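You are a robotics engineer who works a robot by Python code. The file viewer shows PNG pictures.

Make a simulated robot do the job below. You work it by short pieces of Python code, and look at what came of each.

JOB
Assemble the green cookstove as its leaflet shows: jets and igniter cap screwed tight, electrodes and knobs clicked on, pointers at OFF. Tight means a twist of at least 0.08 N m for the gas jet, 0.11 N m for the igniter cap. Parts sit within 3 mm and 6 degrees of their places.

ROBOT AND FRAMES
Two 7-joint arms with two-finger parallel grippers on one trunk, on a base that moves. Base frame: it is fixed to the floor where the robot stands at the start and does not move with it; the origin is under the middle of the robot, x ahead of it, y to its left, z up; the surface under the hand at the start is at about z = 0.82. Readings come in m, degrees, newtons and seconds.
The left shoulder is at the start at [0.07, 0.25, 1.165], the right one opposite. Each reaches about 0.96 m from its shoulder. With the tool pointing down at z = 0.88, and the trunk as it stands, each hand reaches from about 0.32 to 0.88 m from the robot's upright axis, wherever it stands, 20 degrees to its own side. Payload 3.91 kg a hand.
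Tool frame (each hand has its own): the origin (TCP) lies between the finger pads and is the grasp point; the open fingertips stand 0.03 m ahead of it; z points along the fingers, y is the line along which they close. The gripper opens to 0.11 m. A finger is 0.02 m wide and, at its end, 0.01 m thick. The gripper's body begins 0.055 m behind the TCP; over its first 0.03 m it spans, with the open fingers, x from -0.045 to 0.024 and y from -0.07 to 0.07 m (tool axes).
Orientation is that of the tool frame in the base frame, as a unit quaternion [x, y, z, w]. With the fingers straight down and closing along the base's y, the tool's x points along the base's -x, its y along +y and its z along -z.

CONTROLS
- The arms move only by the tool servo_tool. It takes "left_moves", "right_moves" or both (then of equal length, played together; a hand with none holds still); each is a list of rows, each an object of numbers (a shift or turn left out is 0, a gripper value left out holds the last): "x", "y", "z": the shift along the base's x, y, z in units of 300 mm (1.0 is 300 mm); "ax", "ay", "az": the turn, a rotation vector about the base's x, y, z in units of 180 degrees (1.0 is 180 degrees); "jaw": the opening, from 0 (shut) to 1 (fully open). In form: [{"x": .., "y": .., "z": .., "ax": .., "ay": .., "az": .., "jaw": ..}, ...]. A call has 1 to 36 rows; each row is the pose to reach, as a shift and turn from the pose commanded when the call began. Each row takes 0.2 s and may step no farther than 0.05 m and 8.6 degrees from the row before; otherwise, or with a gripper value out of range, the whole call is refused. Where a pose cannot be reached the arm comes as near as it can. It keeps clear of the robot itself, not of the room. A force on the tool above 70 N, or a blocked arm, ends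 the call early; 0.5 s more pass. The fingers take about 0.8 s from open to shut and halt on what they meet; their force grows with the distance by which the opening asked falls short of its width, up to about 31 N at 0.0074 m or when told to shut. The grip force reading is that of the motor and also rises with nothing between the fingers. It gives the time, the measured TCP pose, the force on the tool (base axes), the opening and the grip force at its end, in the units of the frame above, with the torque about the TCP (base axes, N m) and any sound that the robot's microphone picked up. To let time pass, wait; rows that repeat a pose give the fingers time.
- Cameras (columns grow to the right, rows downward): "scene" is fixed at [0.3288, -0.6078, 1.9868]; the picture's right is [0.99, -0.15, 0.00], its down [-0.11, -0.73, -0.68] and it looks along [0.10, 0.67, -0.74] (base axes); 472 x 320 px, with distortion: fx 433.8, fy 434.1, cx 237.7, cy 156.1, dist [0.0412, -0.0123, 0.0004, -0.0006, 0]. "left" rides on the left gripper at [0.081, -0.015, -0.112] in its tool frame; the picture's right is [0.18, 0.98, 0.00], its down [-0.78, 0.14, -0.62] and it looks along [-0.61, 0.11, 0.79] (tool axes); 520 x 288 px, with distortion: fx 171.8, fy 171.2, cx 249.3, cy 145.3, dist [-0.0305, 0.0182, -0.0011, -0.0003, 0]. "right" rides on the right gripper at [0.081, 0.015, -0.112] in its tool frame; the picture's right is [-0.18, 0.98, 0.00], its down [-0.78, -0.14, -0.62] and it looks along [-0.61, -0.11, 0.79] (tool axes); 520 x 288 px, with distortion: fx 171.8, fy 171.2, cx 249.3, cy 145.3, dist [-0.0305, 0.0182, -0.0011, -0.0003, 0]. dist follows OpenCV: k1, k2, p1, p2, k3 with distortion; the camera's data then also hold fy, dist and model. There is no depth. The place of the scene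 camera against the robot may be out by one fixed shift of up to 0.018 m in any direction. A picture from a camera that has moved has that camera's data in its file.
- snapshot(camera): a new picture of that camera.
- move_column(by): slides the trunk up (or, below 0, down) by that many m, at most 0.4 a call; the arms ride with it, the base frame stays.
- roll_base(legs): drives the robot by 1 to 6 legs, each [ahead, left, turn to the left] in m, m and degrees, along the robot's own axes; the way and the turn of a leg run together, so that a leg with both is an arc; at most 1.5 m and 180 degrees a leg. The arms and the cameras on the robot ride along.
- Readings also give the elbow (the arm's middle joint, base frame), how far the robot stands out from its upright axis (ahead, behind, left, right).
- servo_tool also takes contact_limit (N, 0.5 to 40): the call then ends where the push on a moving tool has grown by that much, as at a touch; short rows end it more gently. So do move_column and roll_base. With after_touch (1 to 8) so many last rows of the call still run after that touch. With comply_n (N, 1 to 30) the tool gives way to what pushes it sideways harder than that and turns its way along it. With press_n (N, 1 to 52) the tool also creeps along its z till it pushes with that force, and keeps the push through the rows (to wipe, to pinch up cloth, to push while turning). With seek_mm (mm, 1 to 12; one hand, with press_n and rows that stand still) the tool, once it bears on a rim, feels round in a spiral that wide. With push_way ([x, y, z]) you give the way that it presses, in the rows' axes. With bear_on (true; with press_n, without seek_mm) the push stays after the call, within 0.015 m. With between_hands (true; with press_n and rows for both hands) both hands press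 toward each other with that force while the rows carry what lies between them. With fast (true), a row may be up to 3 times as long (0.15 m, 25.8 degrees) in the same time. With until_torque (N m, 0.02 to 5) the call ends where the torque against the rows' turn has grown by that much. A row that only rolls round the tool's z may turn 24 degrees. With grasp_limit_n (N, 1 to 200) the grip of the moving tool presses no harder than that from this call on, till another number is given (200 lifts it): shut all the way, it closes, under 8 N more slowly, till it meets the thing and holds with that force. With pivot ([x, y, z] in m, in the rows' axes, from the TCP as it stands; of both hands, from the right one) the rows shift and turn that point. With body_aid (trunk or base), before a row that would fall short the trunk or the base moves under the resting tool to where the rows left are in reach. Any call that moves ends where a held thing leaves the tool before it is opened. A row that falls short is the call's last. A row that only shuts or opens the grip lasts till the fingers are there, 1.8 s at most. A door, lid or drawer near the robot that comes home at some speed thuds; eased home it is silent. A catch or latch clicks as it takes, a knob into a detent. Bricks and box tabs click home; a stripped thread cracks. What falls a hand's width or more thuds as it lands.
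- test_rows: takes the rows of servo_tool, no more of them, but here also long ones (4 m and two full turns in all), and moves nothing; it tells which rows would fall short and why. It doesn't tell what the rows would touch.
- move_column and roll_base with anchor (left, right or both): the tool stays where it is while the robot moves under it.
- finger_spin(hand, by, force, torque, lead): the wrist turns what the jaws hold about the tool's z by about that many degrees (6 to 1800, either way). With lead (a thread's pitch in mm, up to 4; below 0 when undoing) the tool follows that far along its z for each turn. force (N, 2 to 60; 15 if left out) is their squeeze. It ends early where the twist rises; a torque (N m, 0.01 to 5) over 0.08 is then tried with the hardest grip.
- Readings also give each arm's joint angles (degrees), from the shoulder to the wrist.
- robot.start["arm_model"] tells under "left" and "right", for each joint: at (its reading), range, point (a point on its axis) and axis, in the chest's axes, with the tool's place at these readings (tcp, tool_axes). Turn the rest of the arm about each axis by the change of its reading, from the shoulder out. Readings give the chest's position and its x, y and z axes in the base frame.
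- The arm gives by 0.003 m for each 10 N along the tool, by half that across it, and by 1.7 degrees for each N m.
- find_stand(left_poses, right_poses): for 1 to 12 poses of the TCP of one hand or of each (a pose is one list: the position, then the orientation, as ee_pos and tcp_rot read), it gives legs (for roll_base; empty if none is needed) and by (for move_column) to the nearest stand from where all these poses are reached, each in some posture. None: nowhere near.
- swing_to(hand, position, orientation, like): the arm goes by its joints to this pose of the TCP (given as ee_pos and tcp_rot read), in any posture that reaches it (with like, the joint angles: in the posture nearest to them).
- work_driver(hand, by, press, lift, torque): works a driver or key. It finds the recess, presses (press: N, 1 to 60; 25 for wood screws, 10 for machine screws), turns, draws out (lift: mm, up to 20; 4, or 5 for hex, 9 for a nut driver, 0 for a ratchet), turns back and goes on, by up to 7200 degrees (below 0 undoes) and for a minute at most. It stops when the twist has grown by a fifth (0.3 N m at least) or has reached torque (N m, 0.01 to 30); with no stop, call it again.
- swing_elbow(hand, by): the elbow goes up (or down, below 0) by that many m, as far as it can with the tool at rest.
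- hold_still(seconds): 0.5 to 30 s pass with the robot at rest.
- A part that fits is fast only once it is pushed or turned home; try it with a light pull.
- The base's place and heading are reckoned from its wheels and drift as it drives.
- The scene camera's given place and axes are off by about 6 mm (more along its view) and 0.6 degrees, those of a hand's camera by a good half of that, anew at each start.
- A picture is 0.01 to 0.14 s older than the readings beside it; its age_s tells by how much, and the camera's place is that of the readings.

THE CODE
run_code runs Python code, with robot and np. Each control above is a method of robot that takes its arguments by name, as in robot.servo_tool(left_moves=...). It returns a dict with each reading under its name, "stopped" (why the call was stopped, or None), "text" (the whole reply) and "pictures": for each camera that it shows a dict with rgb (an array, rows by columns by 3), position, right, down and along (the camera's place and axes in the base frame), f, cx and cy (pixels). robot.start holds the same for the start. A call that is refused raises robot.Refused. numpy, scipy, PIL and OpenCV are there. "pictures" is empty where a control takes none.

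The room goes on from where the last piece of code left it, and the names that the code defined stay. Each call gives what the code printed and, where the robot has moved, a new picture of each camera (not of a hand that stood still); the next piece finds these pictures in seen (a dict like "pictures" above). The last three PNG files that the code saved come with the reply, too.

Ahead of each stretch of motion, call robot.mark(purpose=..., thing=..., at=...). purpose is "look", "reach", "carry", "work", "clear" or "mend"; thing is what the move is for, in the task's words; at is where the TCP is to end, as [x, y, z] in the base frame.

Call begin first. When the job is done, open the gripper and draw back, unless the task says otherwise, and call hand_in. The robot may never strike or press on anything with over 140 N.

Request:
begin()

```text
The code runs in /workdir/runs/start0.
time: 0.0
left_ee_pos: [0.4829, 0.535, 1.0997]
left_tcp_rot: [0.0, 1.0, -0.001, -0.001]
left_force: [0.7, 0.1, 0.1]
left_ft_torque: [0.0, 0.02, -0.04]
left_grip_width: 0.1098
left_grip_force: 0.1
left_joint angles: [62.4, 78.1, -38.2, 102.5, 89.7, -115.2, 21.8]
left_elbow: [0.1601, 0.6384, 1.1349]
right_ee_pos: [0.5624, 0.0896, 1.1564]
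right_tcp_rot: [0.0, 1.0, 0.0, 0.0]
right_force: [0.0, -0.2, 0.2]
right_ft_torque: [-0.01, -0.01, 0.01]
right_grip_width: 0.1099
right_grip_force: 0.1
right_joint angles: [97.5, 2.7, -71.8, 78.8, -86.1, 109.5, -102.0]
right_elbow: [0.467, -0.2505, 1.2223]
trunk travel left (down, up): [-0.6, 0.34]
robot x, y, heading: [-0.0014, 0.001, 0.0]
stands out: [0.609, 0.29, 0.715, 0.322]
chest position: [0.0037, 0.0028, 1.165]
chest axes: [[1.0, 0.0, -0.0037], [0.0, 1.0, -0.0022], [0.0037, 0.0022, 1.0]]
at 0 s; pictures: scene, right, left
```

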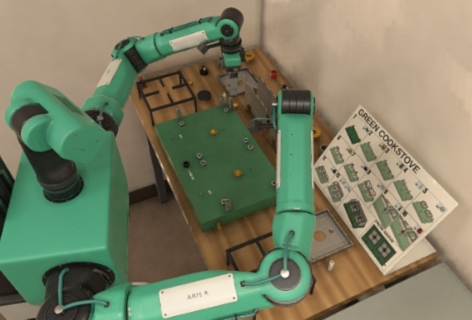

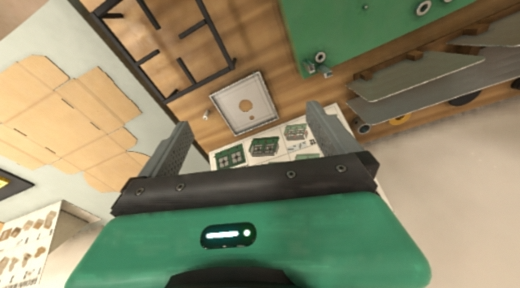

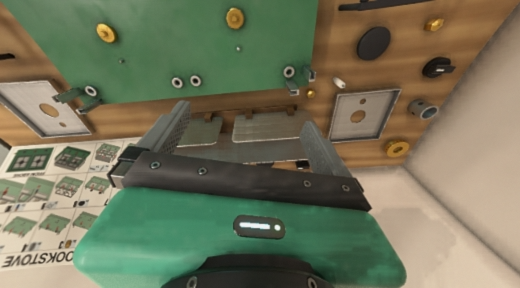

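```python
import numpy as np, cv2
from PIL import Image
print(robot.start.keys())
P=robot.start['pictures']
for k,v in P.items():
    print(k,{kk:vv for kk,vv in v.items() if kk!='rgb'}, v['rgb'].shape)
def up(rgb,name,s=3,box=None):
    im=Image.fromarray(np.asarray(rgb).astype(np.uint8))
    if box: im=im.crop(box)
    im=im.resize((int(im.width*s),int(im.height*s)),Image.LANCZOS); im.save(name)
up(P['scene']['rgb'],'s.png',3.5)
up(P['left']['rgb'],'l.png',3)
up(P['right']['rgb'],'r.png',3)
print(robot.start['arm_model'])
print(robot.start['text'])
```

```text
dict_keys(['stopped', 'text', 'time', 'left_ee_pos', 'left_tcp_rot', 'left_force', 'left_ft_torque', 'left_grip_width', 'left_grip_force', 'left_joint angles', 'left_elbow', 'right_ee_pos', 'right_tcp_rot', 'right_force', 'right_ft_torque', 'right_grip_width', 'right_grip_force', 'right_joint angles', 'right_elbow', 'trunk travel left (down, up)', 'robot x, y, heading', 'stands out', 'chest position', 'chest axes', 'pictures', 'arm_model'])
scene {'position': array([ 0.3288, -0.6078,  1.9868]), 'right': array([ 0.9885, -0.1512,  0.    ]), 'down': array([-0.1114, -0.7279, -0.6766]), 'along': array([ 0.1023,  0.6688, -0.7363]), 'f': 433.8, 'cx': 237.7, 'cy': 156.1, 'fy': 434.1, 'dist': array([ 0.0412, -0.0123,  0.0004, -0.0006,  0.    ]), 'model': 'radial', 'age_s': 0.047} (320, 472, 3)
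right {'position': array([0.4827, 0.1041, 1.269 ]), 'right': array([ 1.776e-01,  9.841e-01, -9.000e-04]), 'down': array([ 0.7756, -0.1394,  0.6157]), 'along': array([ 0.6058, -0.11  , -0.788 ]), 'f': 171.8, 'cx': 249.3, 'cy': 145.3, 'fy': 171.2, 'dist': array([-0.0305,  0.0182, -0.0011, -0.0003,  0.    ]), 'model': 'radial', 'age_s': 0.035} (288, 520, 3)
left {'position': array([0.4018, 0.5216, 1.2113]), 'right': array([-1.776e-01,  9.841e-01,  7.000e-04]), 'down': array([0.7765, 0.1397, 0.6144]), 'along': array([ 0.6045,  0.1097, -0.789 ]), 'f': 171.8, 'cx': 249.3, 'cy': 145.3, 'fy': 171.2, 'dist': array([-0.0305,  0.0182, -0.0011, -0.0003,  0.    ]), 'model': 'radial', 'age_s': 0.035} (288, 520, 3)
{'left': {'at': [62.44, 78.12, -38.24, 102.54, 89.7, -115.15, 21.81], 'range': [[-66.0, 170.0], [-23.0, 147.0], [-147.0, 147.0], [2.0, 144.0], [-164.0, 164.0], [-115.0, 115.0], [-172.0, 172.0]], 'point': [[0.0657, 0.1719, 0.001], [0.0657, 0.2475, 0.0011], [0.0877, 0.3649, -0.01], [0.1568, 0.6364, -0.0275], [0.2635, 0.615, 0.0233], [0.4743, 0.53, 0.1313], [0.4746, 0.5302, 0.0763]], 'axis': [[0.0, -1.0, -0.0022], [0.4595, -0.0019, 0.8882], [-0.1828, -0.9788, 0.0924], [0.3982, -0.1597, -0.9033], [-0.8378, 0.3377, -0.429], [-0.3715, -0.9284, -0.0055], [-0.0062, -0.0034, 1.0]], 'slides': [False, False, False, False, False, False, False], 'tcp': [0.4755, 0.5307, -0.0587], 'tool_axes': [[-1.0, -0.0001, -0.0062], [-0.0001, 1.0, 0.0034], [0.0062, 0.0034, -1.0]]}, 'right': {'at': [97.52, 2.75, -71.78, 78.83, -86.06, 109.49, -102.05], 'range': [[-66.0, 170.0], [-23.0, 147.0], [-147.0, 147.0], [2.0, 144.0], [-164.0, 164.0], [-115.0, 115.0], [-172.0, 172.0]], 'point': [[0.0657, -0.1769, 0.0002], [0.0657, -0.2525, 0.0], [0.1845, -0.2583, 0.0161], [0.4617, -0.2529, 0.0601], [0.5042, -0.1485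, 0.1015], [0.5532, 0.0832, 0.1866], [0.5535, 0.0834, 0.1316]], 'axis': [[0.0, -1.0, -0.0022], [0.1346, 0.0022, -0.9909], [0.9898, -0.0482, 0.1343], [-0.1427, -0.3143, 0.9385], [0.1947, 0.9208, 0.338], [-0.9779, 0.2088, -0.0055], [0.0064, 0.0033, -1.0]], 'slides': [False, False, False, False, False, False, False], 'tcp': [0.5544, 0.0838, -0.0034], 'tool_axes': [[-1.0, 0.0001, -0.0064], [0.0001, 1.0, 0.0033], [0.0064, 0.0033, -1.0]]}}
time: 0.0
left_ee_pos: [0.4829, 0.535, 1.0997]
left_tcp_rot: [0.0, 1.0, -0.001, -0.001]
left_force: [0.7, 0.1, 0.1]
left_ft_torque: [0.0, 0.02, -0.04]
left_grip_width: 0.1098
left_grip_force: 0.1
left_joint angles: [62.4, 78.1, -38.2, 102.5, 89.7, -115.2, 21.8]
left_elbow: [0.1601, 0.6384, 1.1349]
right_ee_pos: [0.5624, 0.0896, 1.1564]
right_tcp_rot: [0.0, 1.0, 0.0, 0.0]
right_force: [0.0, -0.2, 0.2]
right_ft_torque: [-0.01, -0.01, 0.01]
right_grip_width: 0.1099
right_grip_force: 0.1
right_joint angles: [97.5, 2.7, -71.8, 78.8, -86.1, 109.5, -102.0]
right_elbow: [0.467, -0.2505, 1.2223]
trunk travel left (down, up): [-0.6, 0.34]
robot x, y, heading: [-0.0014, 0.001, 0.0]
stands out: [0.609, 0.29, 0.715, 0.322]
chest position: [0.0037, 0.0028, 1.165]
chest axes: [[1.0, 0.0, -0.0037], [0.0, 1.0, -0.0022], [0.0037, 0.0022, 1.0]]
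at 0 s; pictures: s.png, l.png, r.png
```

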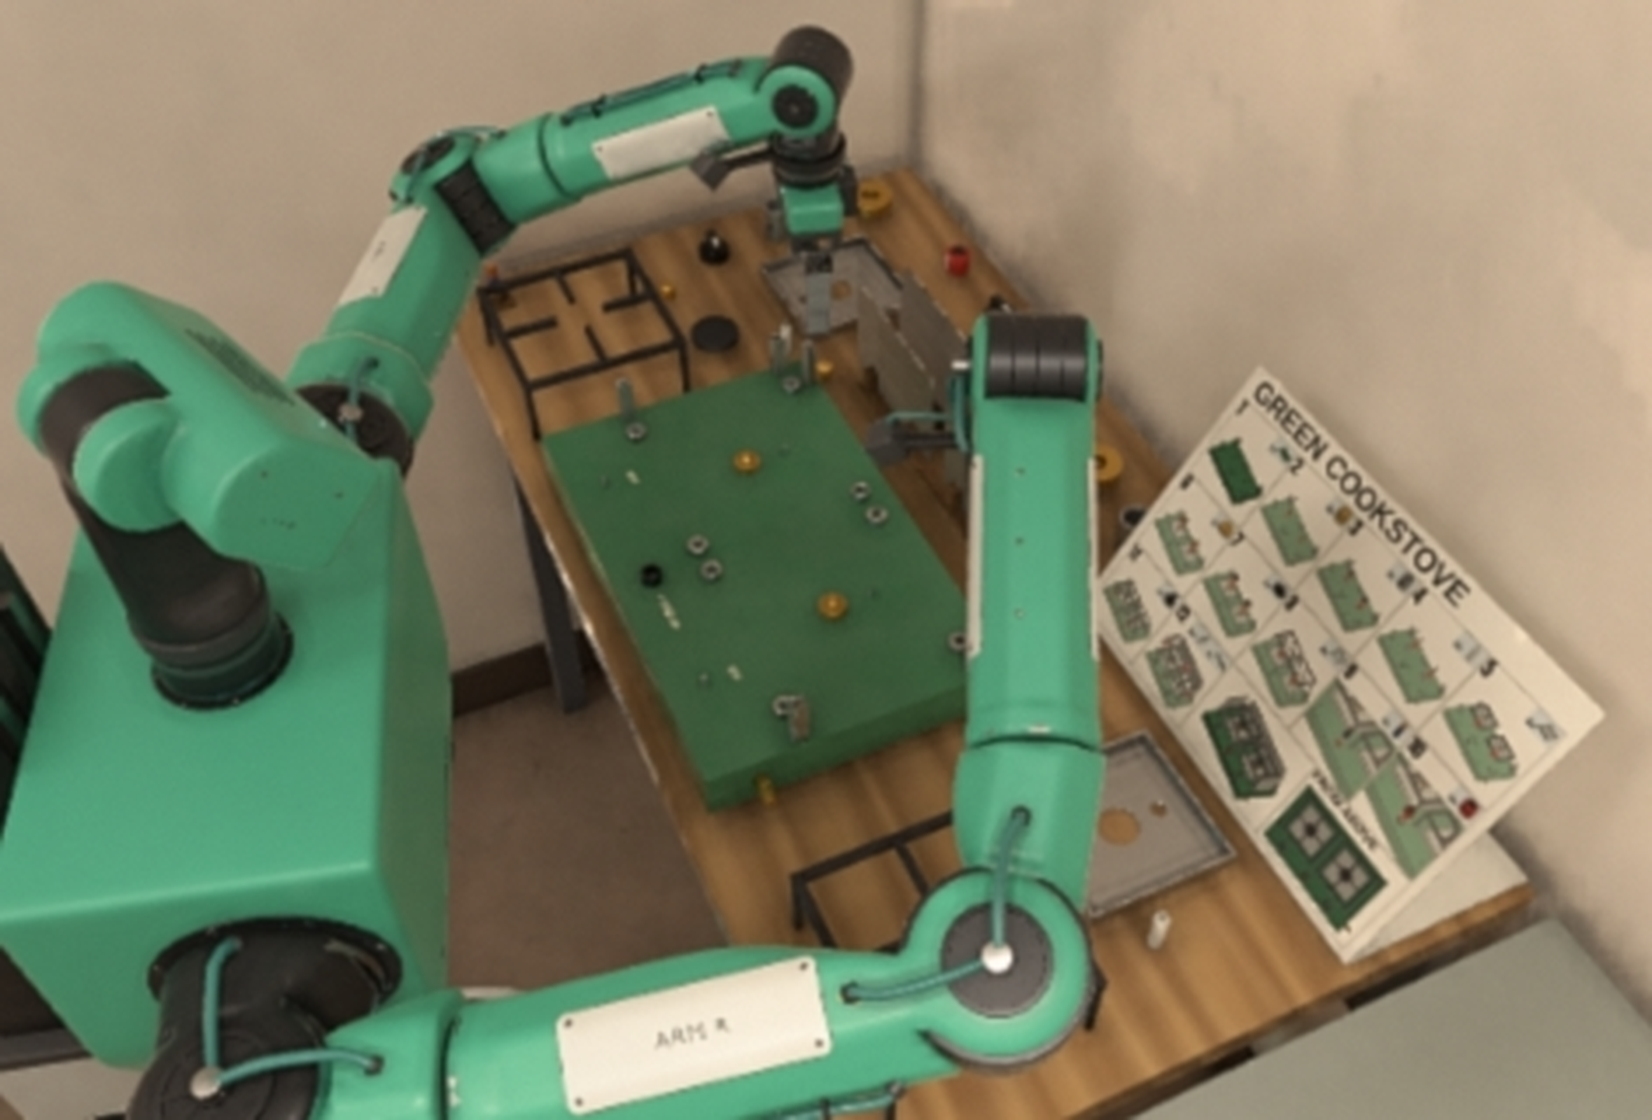

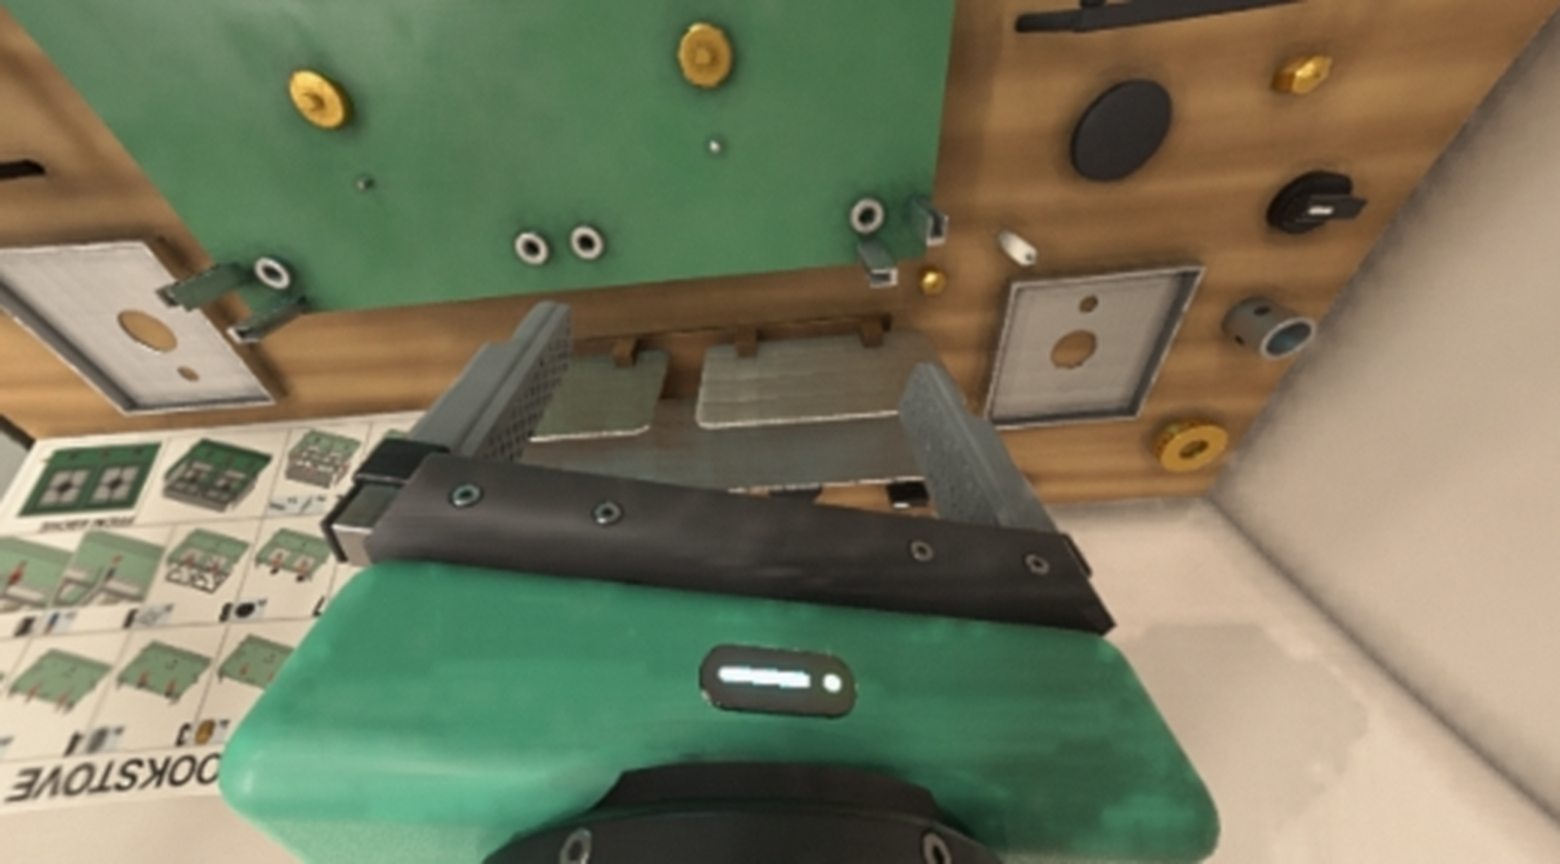

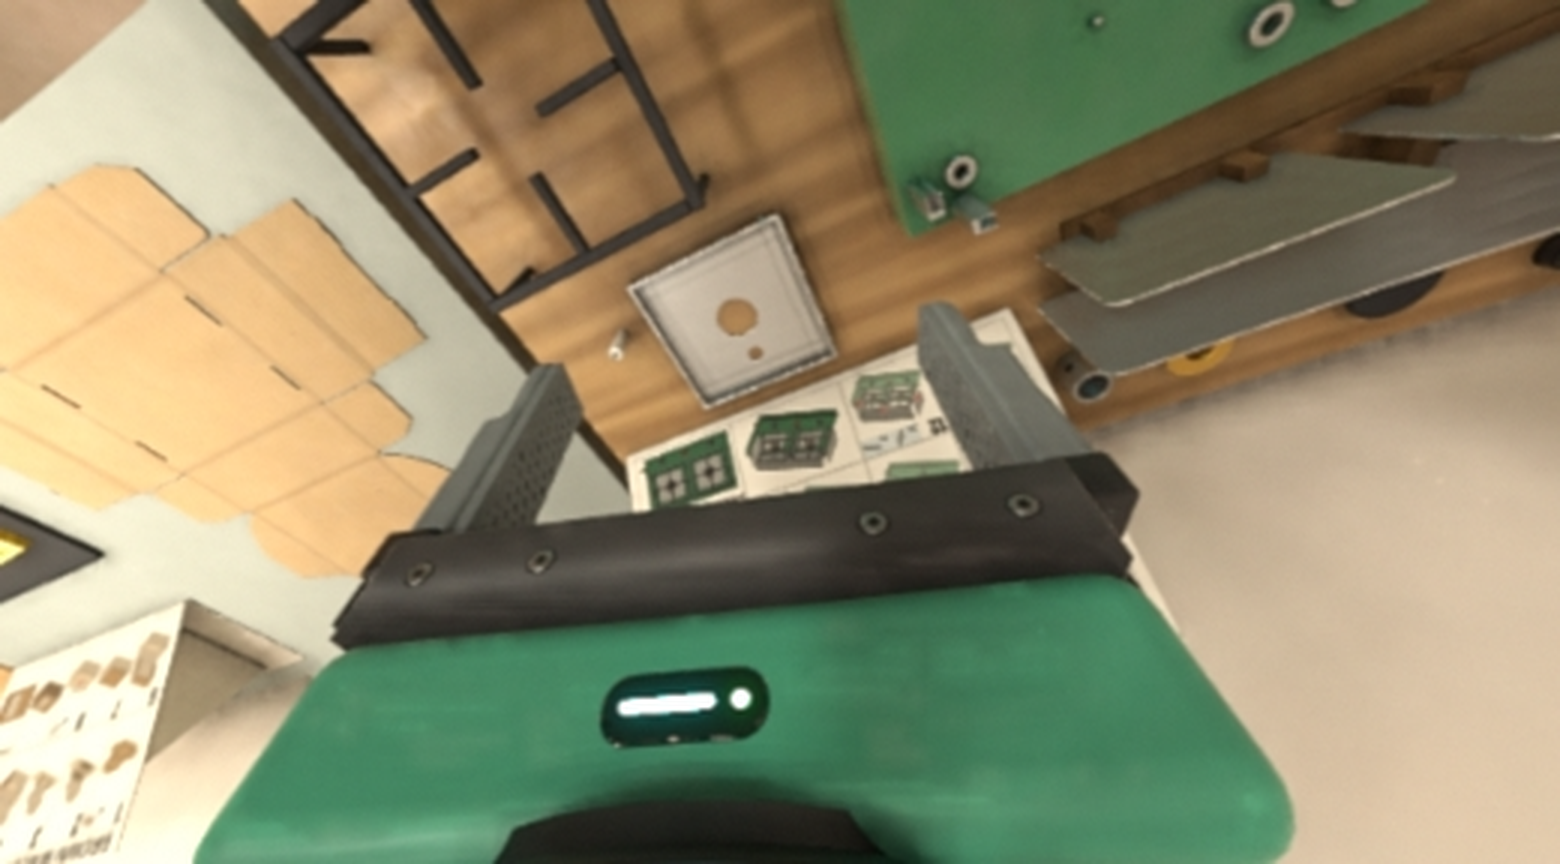

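```python
from scipy.spatial.transform import Rotation as Rot
np.set_printoptions(precision=4,suppress=True,linewidth=160)
def Kof(c): return np.array([[c['f'],0,c['cx']],[0,c['fy'],c['cy']],[0,0,1.]])
def Rof(c):
    M=np.array([c['right'],c['down'],c['along']]).T
    U,S,Vt=np.linalg.svd(M); return U@Vt
def ray(c,u,v):
    p=cv2.undistortPointsIter(np.array([[[u,v]]],float),Kof(c),np.array(c['dist']),None,None,(cv2.TERM_CRITERIA_COUNT,40,1e-9))[0,0]
    d=Rof(c)@np.array([p[0],p[1],1]); return np.array(c['position'],float),d/np.linalg.norm(d)
def onz(c,u,v,z):
    o,d=ray(c,u,v); return o+d*(z-o[2])/d[2]
def proj(c,X):
    X=np.atleast_2d(np.array(X,float)); Y=(X-c['position'])@Rof(c)
    x=Y[:,0]/Y[:,2]; y=Y[:,1]/Y[:,2]; k1,k2,p1,p2,k3=c['dist']; r2=x*x+y*y
    g=1+k1*r2+k2*r2**2+k3*r2**3
    xd=x*g+2*p1*x*y+p2*(r2+2*x*x); yd=y*g+p1*(r2+2*y*y)+2*p2*x*y
    uv=np.c_[c['f']*xd+c['cx'],c['fy']*yd+c['cy']]
    uv[Y[:,2]<=0.005]=-1e4
    return uv
def tri(obs):
    A=np.zeros((3,3));b=np.zeros(3);rs=[]
    for c,u,v in obs:
        o,d=ray(c,u,v);M=np.eye(3)-np.outer(d,d);A+=M;b+=M@o;rs.append((o,M))
    X=np.linalg.solve(A,b); return X,[round(float(np.linalg.norm(M@(X-o))),4) for o,M in rs]
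def plane_view(c,O,ex,ey,w,h,res):
    # picture of the plane O+a*ex+b*ey
    a,b=np.meshgrid((np.arange(int(w/res))+.5)*res,(np.arange(int(h/res))+.5)*res)
    X=np.array(O)+a[...,None]*np.array(ex)+b[...,None]*np.array(ey)
    uv=proj(c,X.reshape(-1,3)).reshape(*a.shape,2).astype(np.float32)
    return cv2.remap(np.asarray(c['rgb']).astype(np.uint8),uv[...,0],uv[...,1],cv2.INTER_CUBIC)
S0,L0,R0=P['scene'],P['left'],P['right']
def px(u,v,s): return ((u+.5)/s-.5,(v+.5)/s-.5)
print('brassL',tri([(S0,*px(747,461,3.5)),(L0,*px(705,55,3))]))
print('brassR',tri([(S0,*px(832,605,3.5)),(L0,*px(319,99,3))]))
print('socket',tri([(S0,*px(958,640,3.5)),(L0,*px(271,272,3)),(R0,*px(960,171,3))]))
print('socket',tri([(S0,*px(876,514,3.5)),(L0,*px(531,247,3)),(R0,*px(1269,24,3))]))
print('tray hole',tri([(S0,*px(1120,828,3.5)),(L0,*px(148,331,3)),(R0,*px(736,316,3))]))
print('leaf corner br',tri([(S0,*px(1345,962,3.5)),(L0,*px(35,440,3)),(R0,*px(627,457,3))]))
print('leaf corner bl',tri([(S0,*px(1100,580,3.5)),(R0,*px(1008,309,3))]))
for uv in [(1345,962),(1525,890),(480,280),(910,170),(720,940)]:
    print(uv,onz(S0,*px(*uv,3.5),0.82))
up(S0['rgb'],'s.png',9,(305,98,465,282))
```

```text
brassL (array([0.4104, 0.5024, 0.9092]), [0.0004, 0.0004])
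brassR (array([0.4663, 0.3089, 0.8976]), [0.0017, 0.0017])
socket (array([0.5744, 0.2402, 0.8933]), [0.0103, 0.0055, 0.0106])
socket (array([0.528 , 0.4081, 0.894 ]), [0.0111, 0.0039, 0.0109])
tray hole (array([0.6823, 0.0645, 0.8282]), [0.0098, 0.007, 0.0087])
leaf corner br (array([ 0.8247, -0.0878,  0.833 ]), [0.0109, 0.0077, 0.0077])
leaf corner bl (array([0.7041, 0.2842, 0.8971]), [0.0224, 0.0224])
(1345, 962) [ 0.8403 -0.0735  0.82  ]
(1525, 890) [ 1.0176 -0.0318  0.82  ]
(480, 280) [0.1262 0.9634 0.82  ]
(910, 170) [0.6979 1.1195 0.82  ]
(720, 940) [0.3291 0.0236 0.82  ]
at 0 s; pictures: s.png
```

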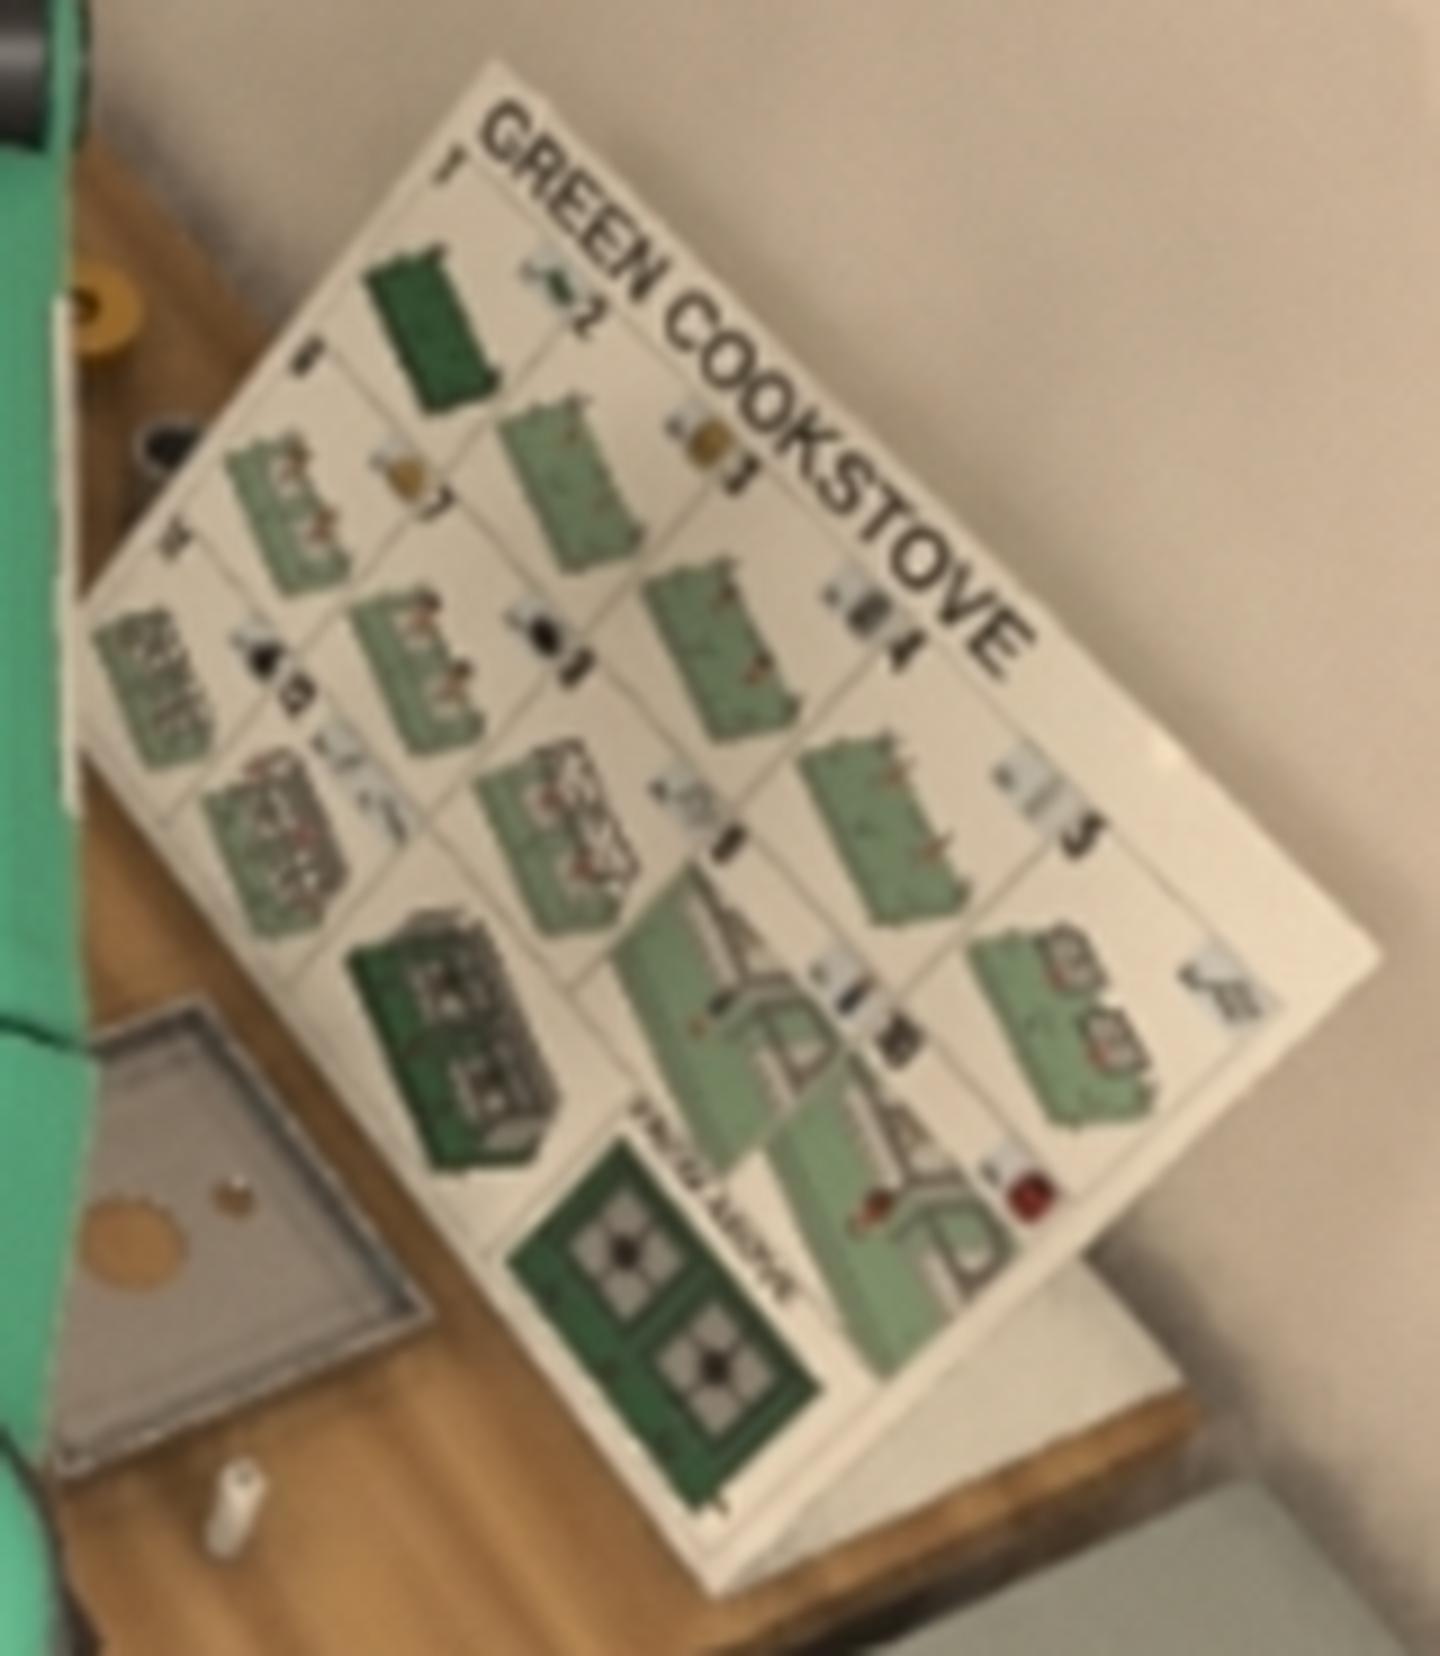

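```python
from PIL import ImageDraw
def topdown(c,z,x0,x1,y0,y1,res,grid=0.1):
    # up = +x, left = +y
    im=plane_view(c,[x1,y1,z],[0,-1,0],[-1,0,0],y1-y0,x1-x0,res)
    im=Image.fromarray(im); d=ImageDraw.Draw(im)
    if grid:
      for x in np.arange(np.ceil(x0/grid)*grid,x1,grid):
        v=(x1-x)/res; d.line([(0,v),(12,v)],fill=(0,255,255)); d.text((14,v-5),'%.3f'%x,fill=(0,255,255))
        for y in np.arange(np.ceil(y0/grid)*grid,y1,grid):
            u=(y1-y)/res; d.line([(u-3,v),(u+3,v)],fill=(0,255,255)); d.line([(u,v-3),(u,v+3)],fill=(0,255,255))
      for y in np.arange(np.ceil(y0/grid)*grid,y1,grid):
        u=(y1-y)/res; d.text((u-10,2),'%.3f'%y,fill=(0,255,255))
    return im
topdown(S0,0.82,0,1.05,-0.35,1.2,0.001).save('a.png')
topdown(L0,0.82,0,1.05,-0.35,1.2,0.001).save('b.png')
topdown(R0,0.82,0,1.05,-0.35,1.2,0.001).save('c.png')
```

```text
at 0 s; pictures: a.png, b.png, c.png
```

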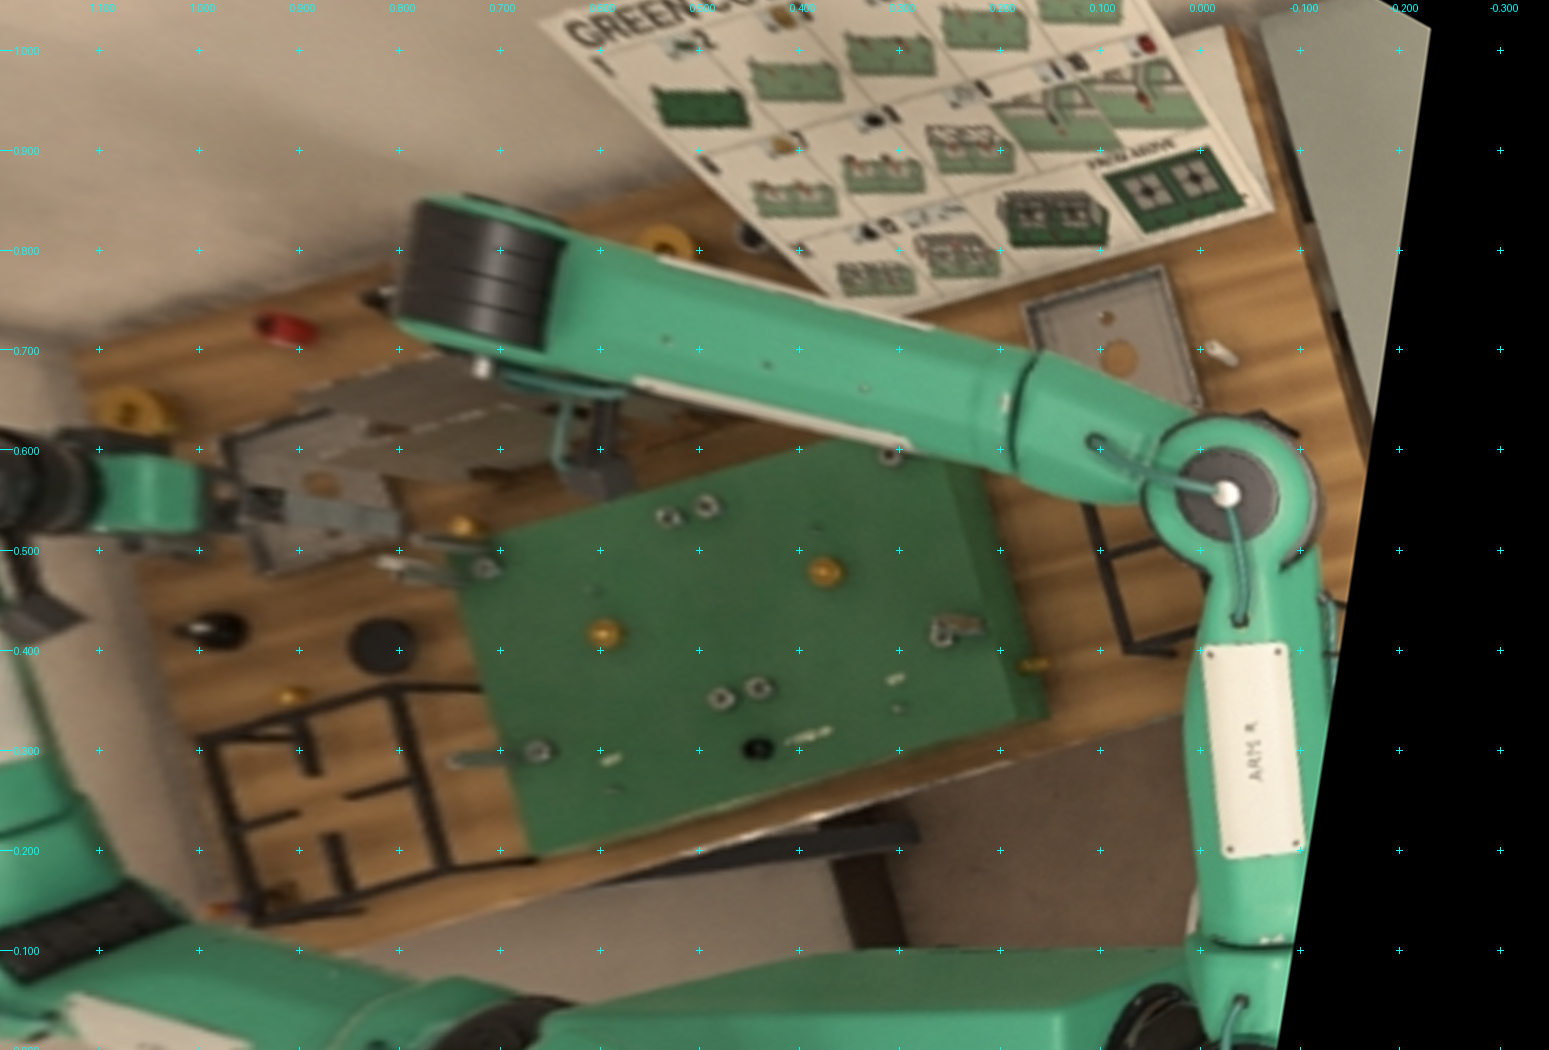

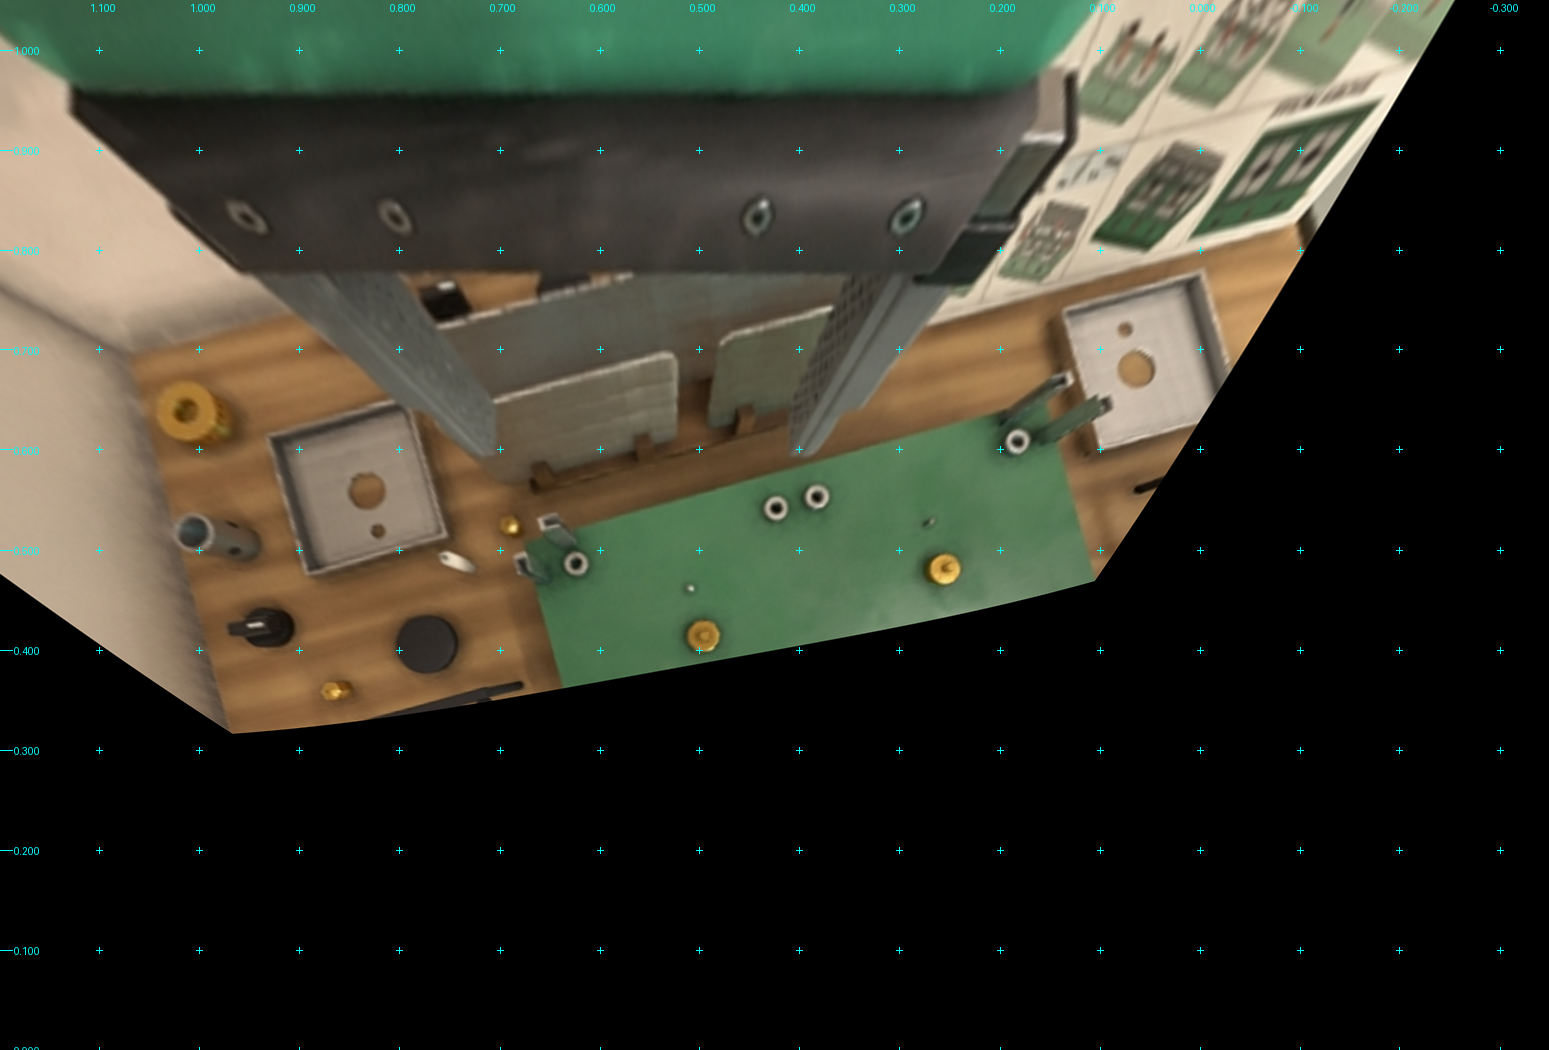

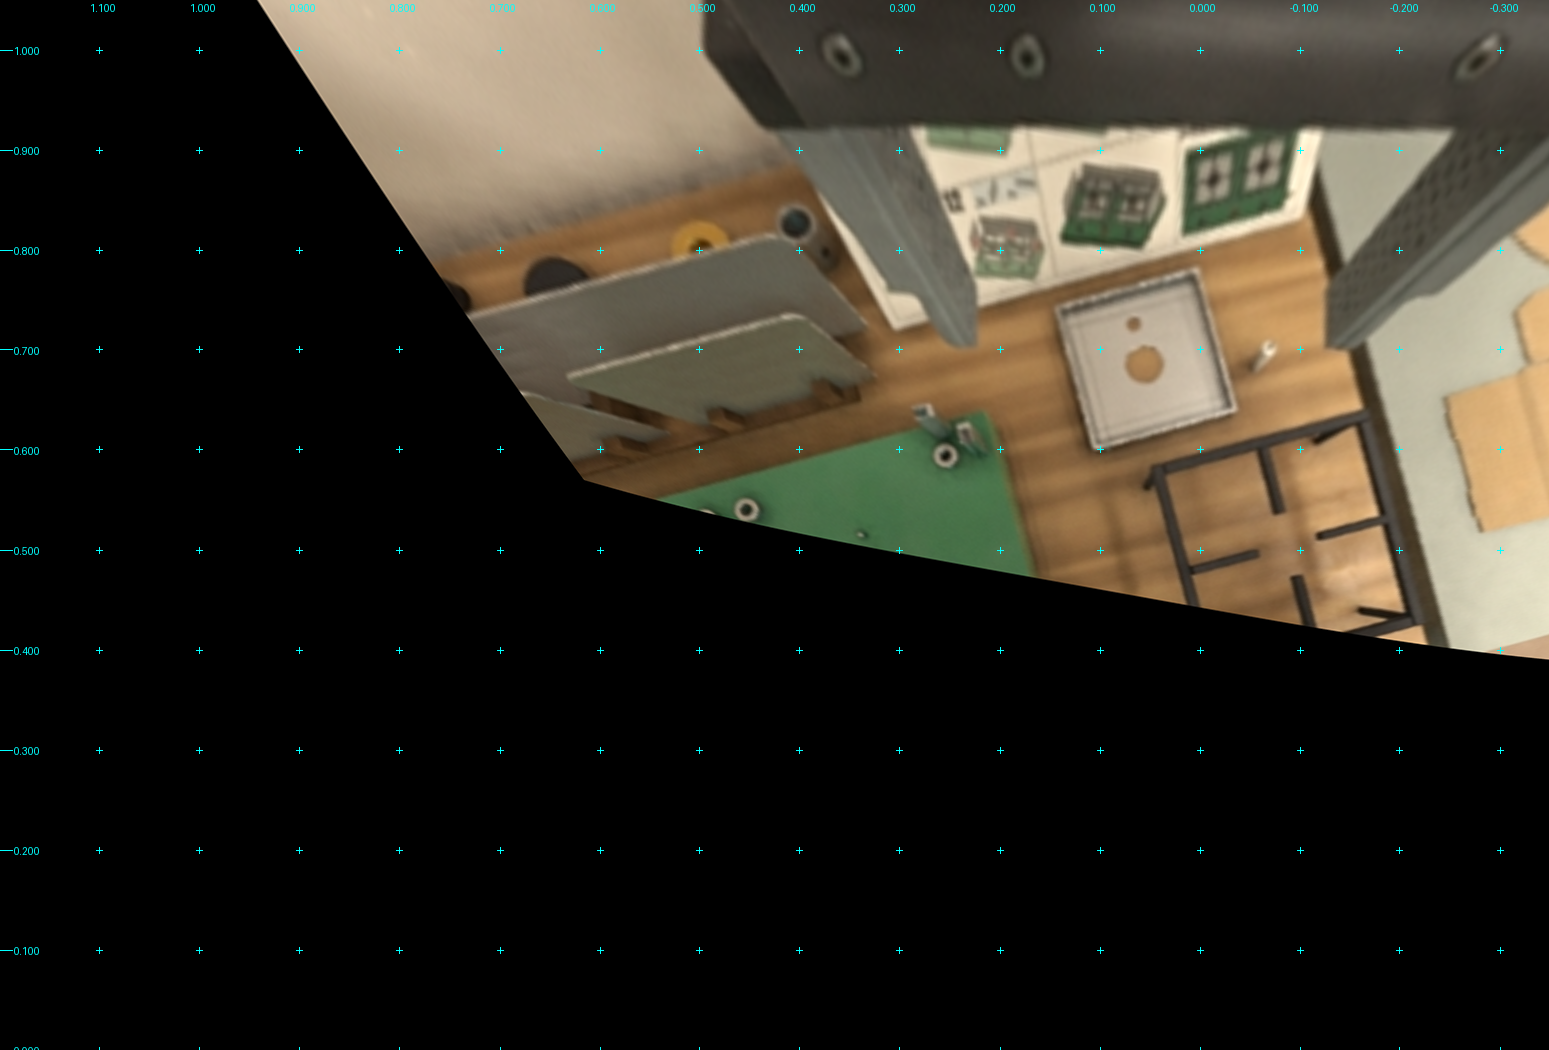

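```python
from scipy.optimize import least_squares
def sp(u,v): return (305+(u+.5)/9-.5, 98+(v+.5)/9-.5)
TL,TR,BR=sp(495,58),sp(1385,958),sp(718,1598)
BLr=px(1008,309,3)
def leaf(p):
    x,y,z,yaw,tilt,w,h=p
    e=np.array([-np.sin(yaw),np.cos(yaw),0]); n=np.array([np.cos(yaw),np.sin(yaw),0])
    upv=n*np.cos(tilt)+np.array([0,0,1])*np.sin(tilt)
    br=np.array([x,y,z]); return br,br+e*w,br+upv*h,br+e*w+upv*h,e,upv
def res(p):
    br,bl,tr,tl,e,upv=leaf(p)
    return np.r_[proj(S0,br)[0]-BR,proj(S0,tr)[0]-TR,proj(S0,tl)[0]-TL,(proj(R0,bl)[0]-BLr)*.5,(proj(R0,br)[0]-px(627,457,3))*.5,(p[2]-.825)*200]
r=least_squares(res,[.83,-.09,.825,.26,.9,.42,.3]);print(r.x,np.degrees(r.x[3:5]),r.fun)
LF=leaf(r.x);print(LF)
Image.fromarray(plane_view(S0,LF[3],-LF[4],-LF[5],r.x[5],r.x[6],0.0003)).save('a.png')
AM=robot.start['arm_model']
def fk(hand,q,pts=False):
    m=AM[hand];Rm=np.eye(3);t=np.zeros(3);PP=[]
    for i in range(7):
        a=np.array(m['axis'][i]);a=a/np.linalg.norm(a);p=np.array(m['point'][i])
        PP.append(Rm@p+t)
        Ri=Rot.from_rotvec(a*np.radians(q[i]-m['at'][i])).as_matrix()
        t=t+Rm@(p-Ri@p);Rm=Rm@Ri
    T=Rm@np.array(m['tcp'])+t; A=Rm@np.array(m['tool_axes']).T
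    return (T,A,np.array(PP)) if pts else (T,A)
for h in ('left','right'):
    T,A,PP=fk(h,[0,0,0,0,0,0,0],True);print(h,T,A,PP,sep='\n')
print([m for m in dir(robot) if not m.startswith('_')])
```

```text
[ 0.8333 -0.0864  0.8303  0.2806  1.0983  0.4103  0.3101] [16.0778 62.9254] [-0.1634  2.1241 -0.366  -1.0046  0.1867  0.8014  1.1817  0.4067  1.8261  0.8296  1.0614]
(array([ 0.8333, -0.0864,  0.8303]), array([0.7196, 0.3079, 0.8303]), array([ 0.9689, -0.0473,  1.1064]), array([0.8553, 0.347 , 1.1064]), array([-0.2769,  0.9609,  0.    ]), array([0.4373, 0.1261, 0.8904]))
left
[ 0.0691  0.2495 -0.9589]
[[-1.      0.      0.0036]
 [-0.      1.      0.0021]
 [-0.0036  0.0021 -1.    ]]
[[ 0.0657  0.1719  0.001 ]
 [ 0.0656  0.2475  0.0011]
 [ 0.0661  0.2477 -0.1188]
 [ 0.0871  0.2483 -0.3987]
 [ 0.0674  0.2486 -0.5172]
 [ 0.0684  0.2491 -0.7689]
 [ 0.0685  0.2492 -0.8239]]
right
[ 0.0691 -0.2505 -0.96  ]
[[-1.      0.0001  0.0038]
 [ 0.      1.      0.0023]
 [-0.0038  0.0023 -1.    ]]
[[ 0.0657 -0.1769  0.0002]
 [ 0.0657 -0.2525  0.    ]
 [ 0.0661 -0.2522 -0.12  ]
 [ 0.0871 -0.2517 -0.3999]
 [ 0.0675 -0.2514 -0.5184]
 [ 0.0684 -0.2508 -0.77  ]
 [ 0.0686 -0.2507 -0.825 ]]
['Refused', 'start']
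at 0 s; pictures: a.png
```

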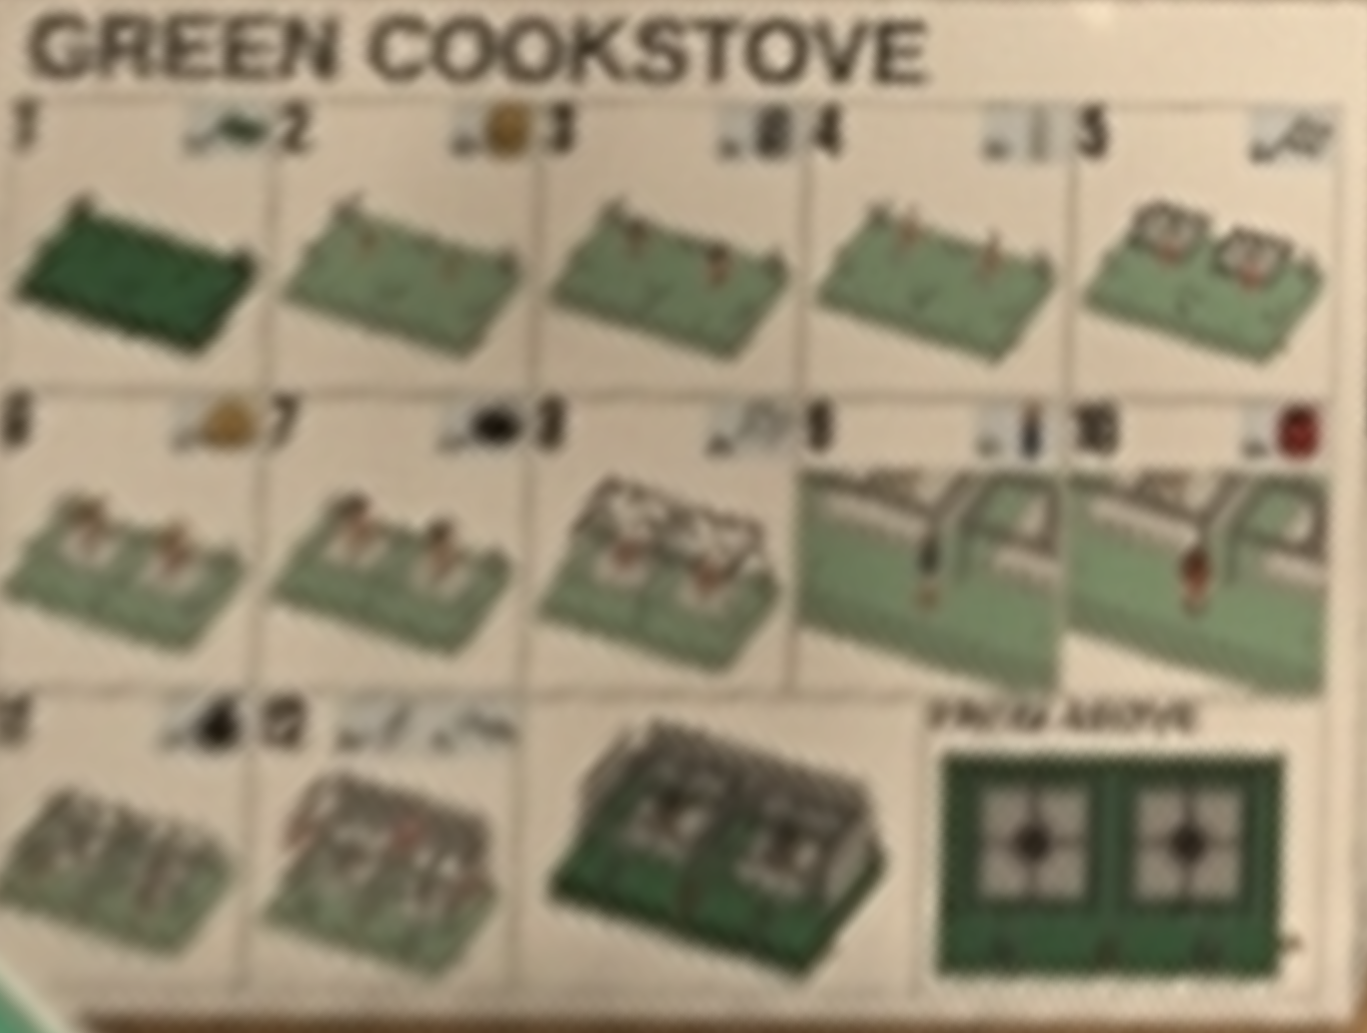

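```python
from scipy.spatial.transform import Slerp
ST=dict(robot.start)
LOG=[]
def upd(r):
    global ST
    for k,v in r.items():
        if k not in('pictures',): ST[k]=v
    return r
def pose(h): return np.array(ST[h+'_ee_pos'],float),Rot.from_quat(ST[h+'_tcp_rot'])
DOWN=Rot.from_quat([0,1,0,0])
def ori(yaw,pitch=0,roll=0):
    # yaw about z (deg); pitch>0 swings the fingers forward; roll>0 swings the fingers to the left
    return Rot.from_euler('z',yaw,degrees=True)*Rot.from_euler('y',-pitch,degrees=True)*Rot.from_euler('x',roll,degrees=True)*DOWN
def yaw_of(R):
    y=R.apply([0,1,0]); return np.degrees(np.arctan2(-y[0],y[1]))
CAM={'left':np.array([.081,-.015,-.112]),'right':np.array([.081,.015,-.112])}
def path(h,wps,step=0.04,astep=7.5,jaw=None,blend=0.04,start=None,nmin=2):
    # wps: list of (pos,Rot or None); smooth path, eased at both ends
    p0,R0_=start or pose(h)
    ps=[p0];Rs=[R0_]
    for w in wps:
        ps.append(np.array(w[0],float));Rs.append(w[1] if w[1] is not None else Rs[-1])
    ps=np.array(ps)
    seg=[max(np.linalg.norm(ps[i+1]-ps[i])/step,np.degrees((Rs[i+1]*Rs[i].inv()).magnitude())/astep,1e-3) for i in range(len(ps)-1)]
    s=np.r_[0,np.cumsum(seg)];sl=Slerp(s,Rot.concatenate(Rs))
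    def at(t):
        p=np.array([np.interp(t,s,ps[:,k]) for k in range(3)])
        for i in range(1,len(ps)-1):
            b=min(blend/step,seg[i-1]*.5,seg[i]*.5)
            if b>0 and abs(t-s[i])<b:
                A=np.array([np.interp(s[i]-b,s,ps[:,k]) for k in range(3)]);B=np.array([np.interp(s[i]+b,s,ps[:,k]) for k in range(3)])
                u=(t-s[i]+b)/(2*b);p=(1-u)**2*A+2*u*(1-u)*ps[i]+u*u*B
        return p,sl(min(max(t,0),s[-1]))
    n=max(int(np.ceil(s[-1]+1.0)),nmin)
    w=np.ones(n)
    if n>=3: w[0]=.55;w[-1]=.45
    ts=np.cumsum(w)/w.sum()*s[-1]
    return [at(t) for t in ts]
def rows_of(h,pl,jaw=None,base=None):
    p0,R0_=base or pose(h);rows=[]
    for i,(p,R) in enumerate(pl):
        d=(p-p0)/.3;a=(R*R0_.inv()).as_rotvec()/np.pi
        r=dict(x=float(d[0]),y=float(d[1]),z=float(d[2]),ax=float(a[0]),ay=float(a[1]),az=float(a[2]))
        if jaw is not None: r['jaw']=float(np.clip(jaw/0.11,0,1))
        rows.append(r)
    return rows
def brief(r,hs=('left','right')):
    print('t',r.get('time'),'stopped:',r.get('stopped'))
    for h in hs:
        p,R=pose(h);z=R.apply([0,0,1])
        print(h,p,'yaw %.1f'%yaw_of(R),'z',z.round(3),'F',ST[h+'_force'],'T',ST[h+'_ft_torque'],'w',ST[h+'_grip_width'],ST[h+'_grip_force'],'\n   q',ST[h+'_joint angles'],'elb',ST[h+'_elbow'])
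    known=('time','left_','right_','trunk','robot x','stands','chest')
    for l in r['text'].split('\n'):
        if l.strip() and not l.startswith(known): print('  >',l)
def go(h,wps,jaw=None,step=0.04,astep=7.5,blend=0.04,test=False,quiet=False,hold=0,nmin=2,**kw):
    pl=path(h,wps,step,astep,blend=blend,nmin=nmin);pl+= [pl[-1]]*hold
    rows=rows_of(h,pl,jaw)
    if test:
        r=robot.test_rows(**{h+'_moves':rows});print(len(rows),r['text']);return r
    r=upd(robot.servo_tool(**{h+'_moves':rows},**kw))
    if not quiet: brief(r,(h,))
    return r
lc=LF[0]+LF[4]*.205+LF[5]*.14; ln=-np.cross(LF[5],LF[4]); ln*=np.sign(ln[2]); print(lc,ln)
def campose(h,c,R): return c-R.apply(CAM[h]),R
W1=campose('right',lc+LF[5]*.05+ln*.215,ori(16,40))
W2=campose('right',lc-LF[5]*.06+ln*.195,ori(16,40))
for W in (W1,W2):
    print(W[0],'tip clearance',(W[0]+W[1].apply([0,0,.03])-lc)@ln)
go('right',[W1,W2],test=True)
```

```text
[0.8377 0.1283 0.955 ] [-0.8556 -0.2466  0.4552]
[0.8086 0.1041 1.0636] tip clearance 0.05268232390382729
[0.7776 0.0951 0.9566] tip clearance 0.032682323903827346
11 every row is in reach
at 0 s; pictures: scene
```

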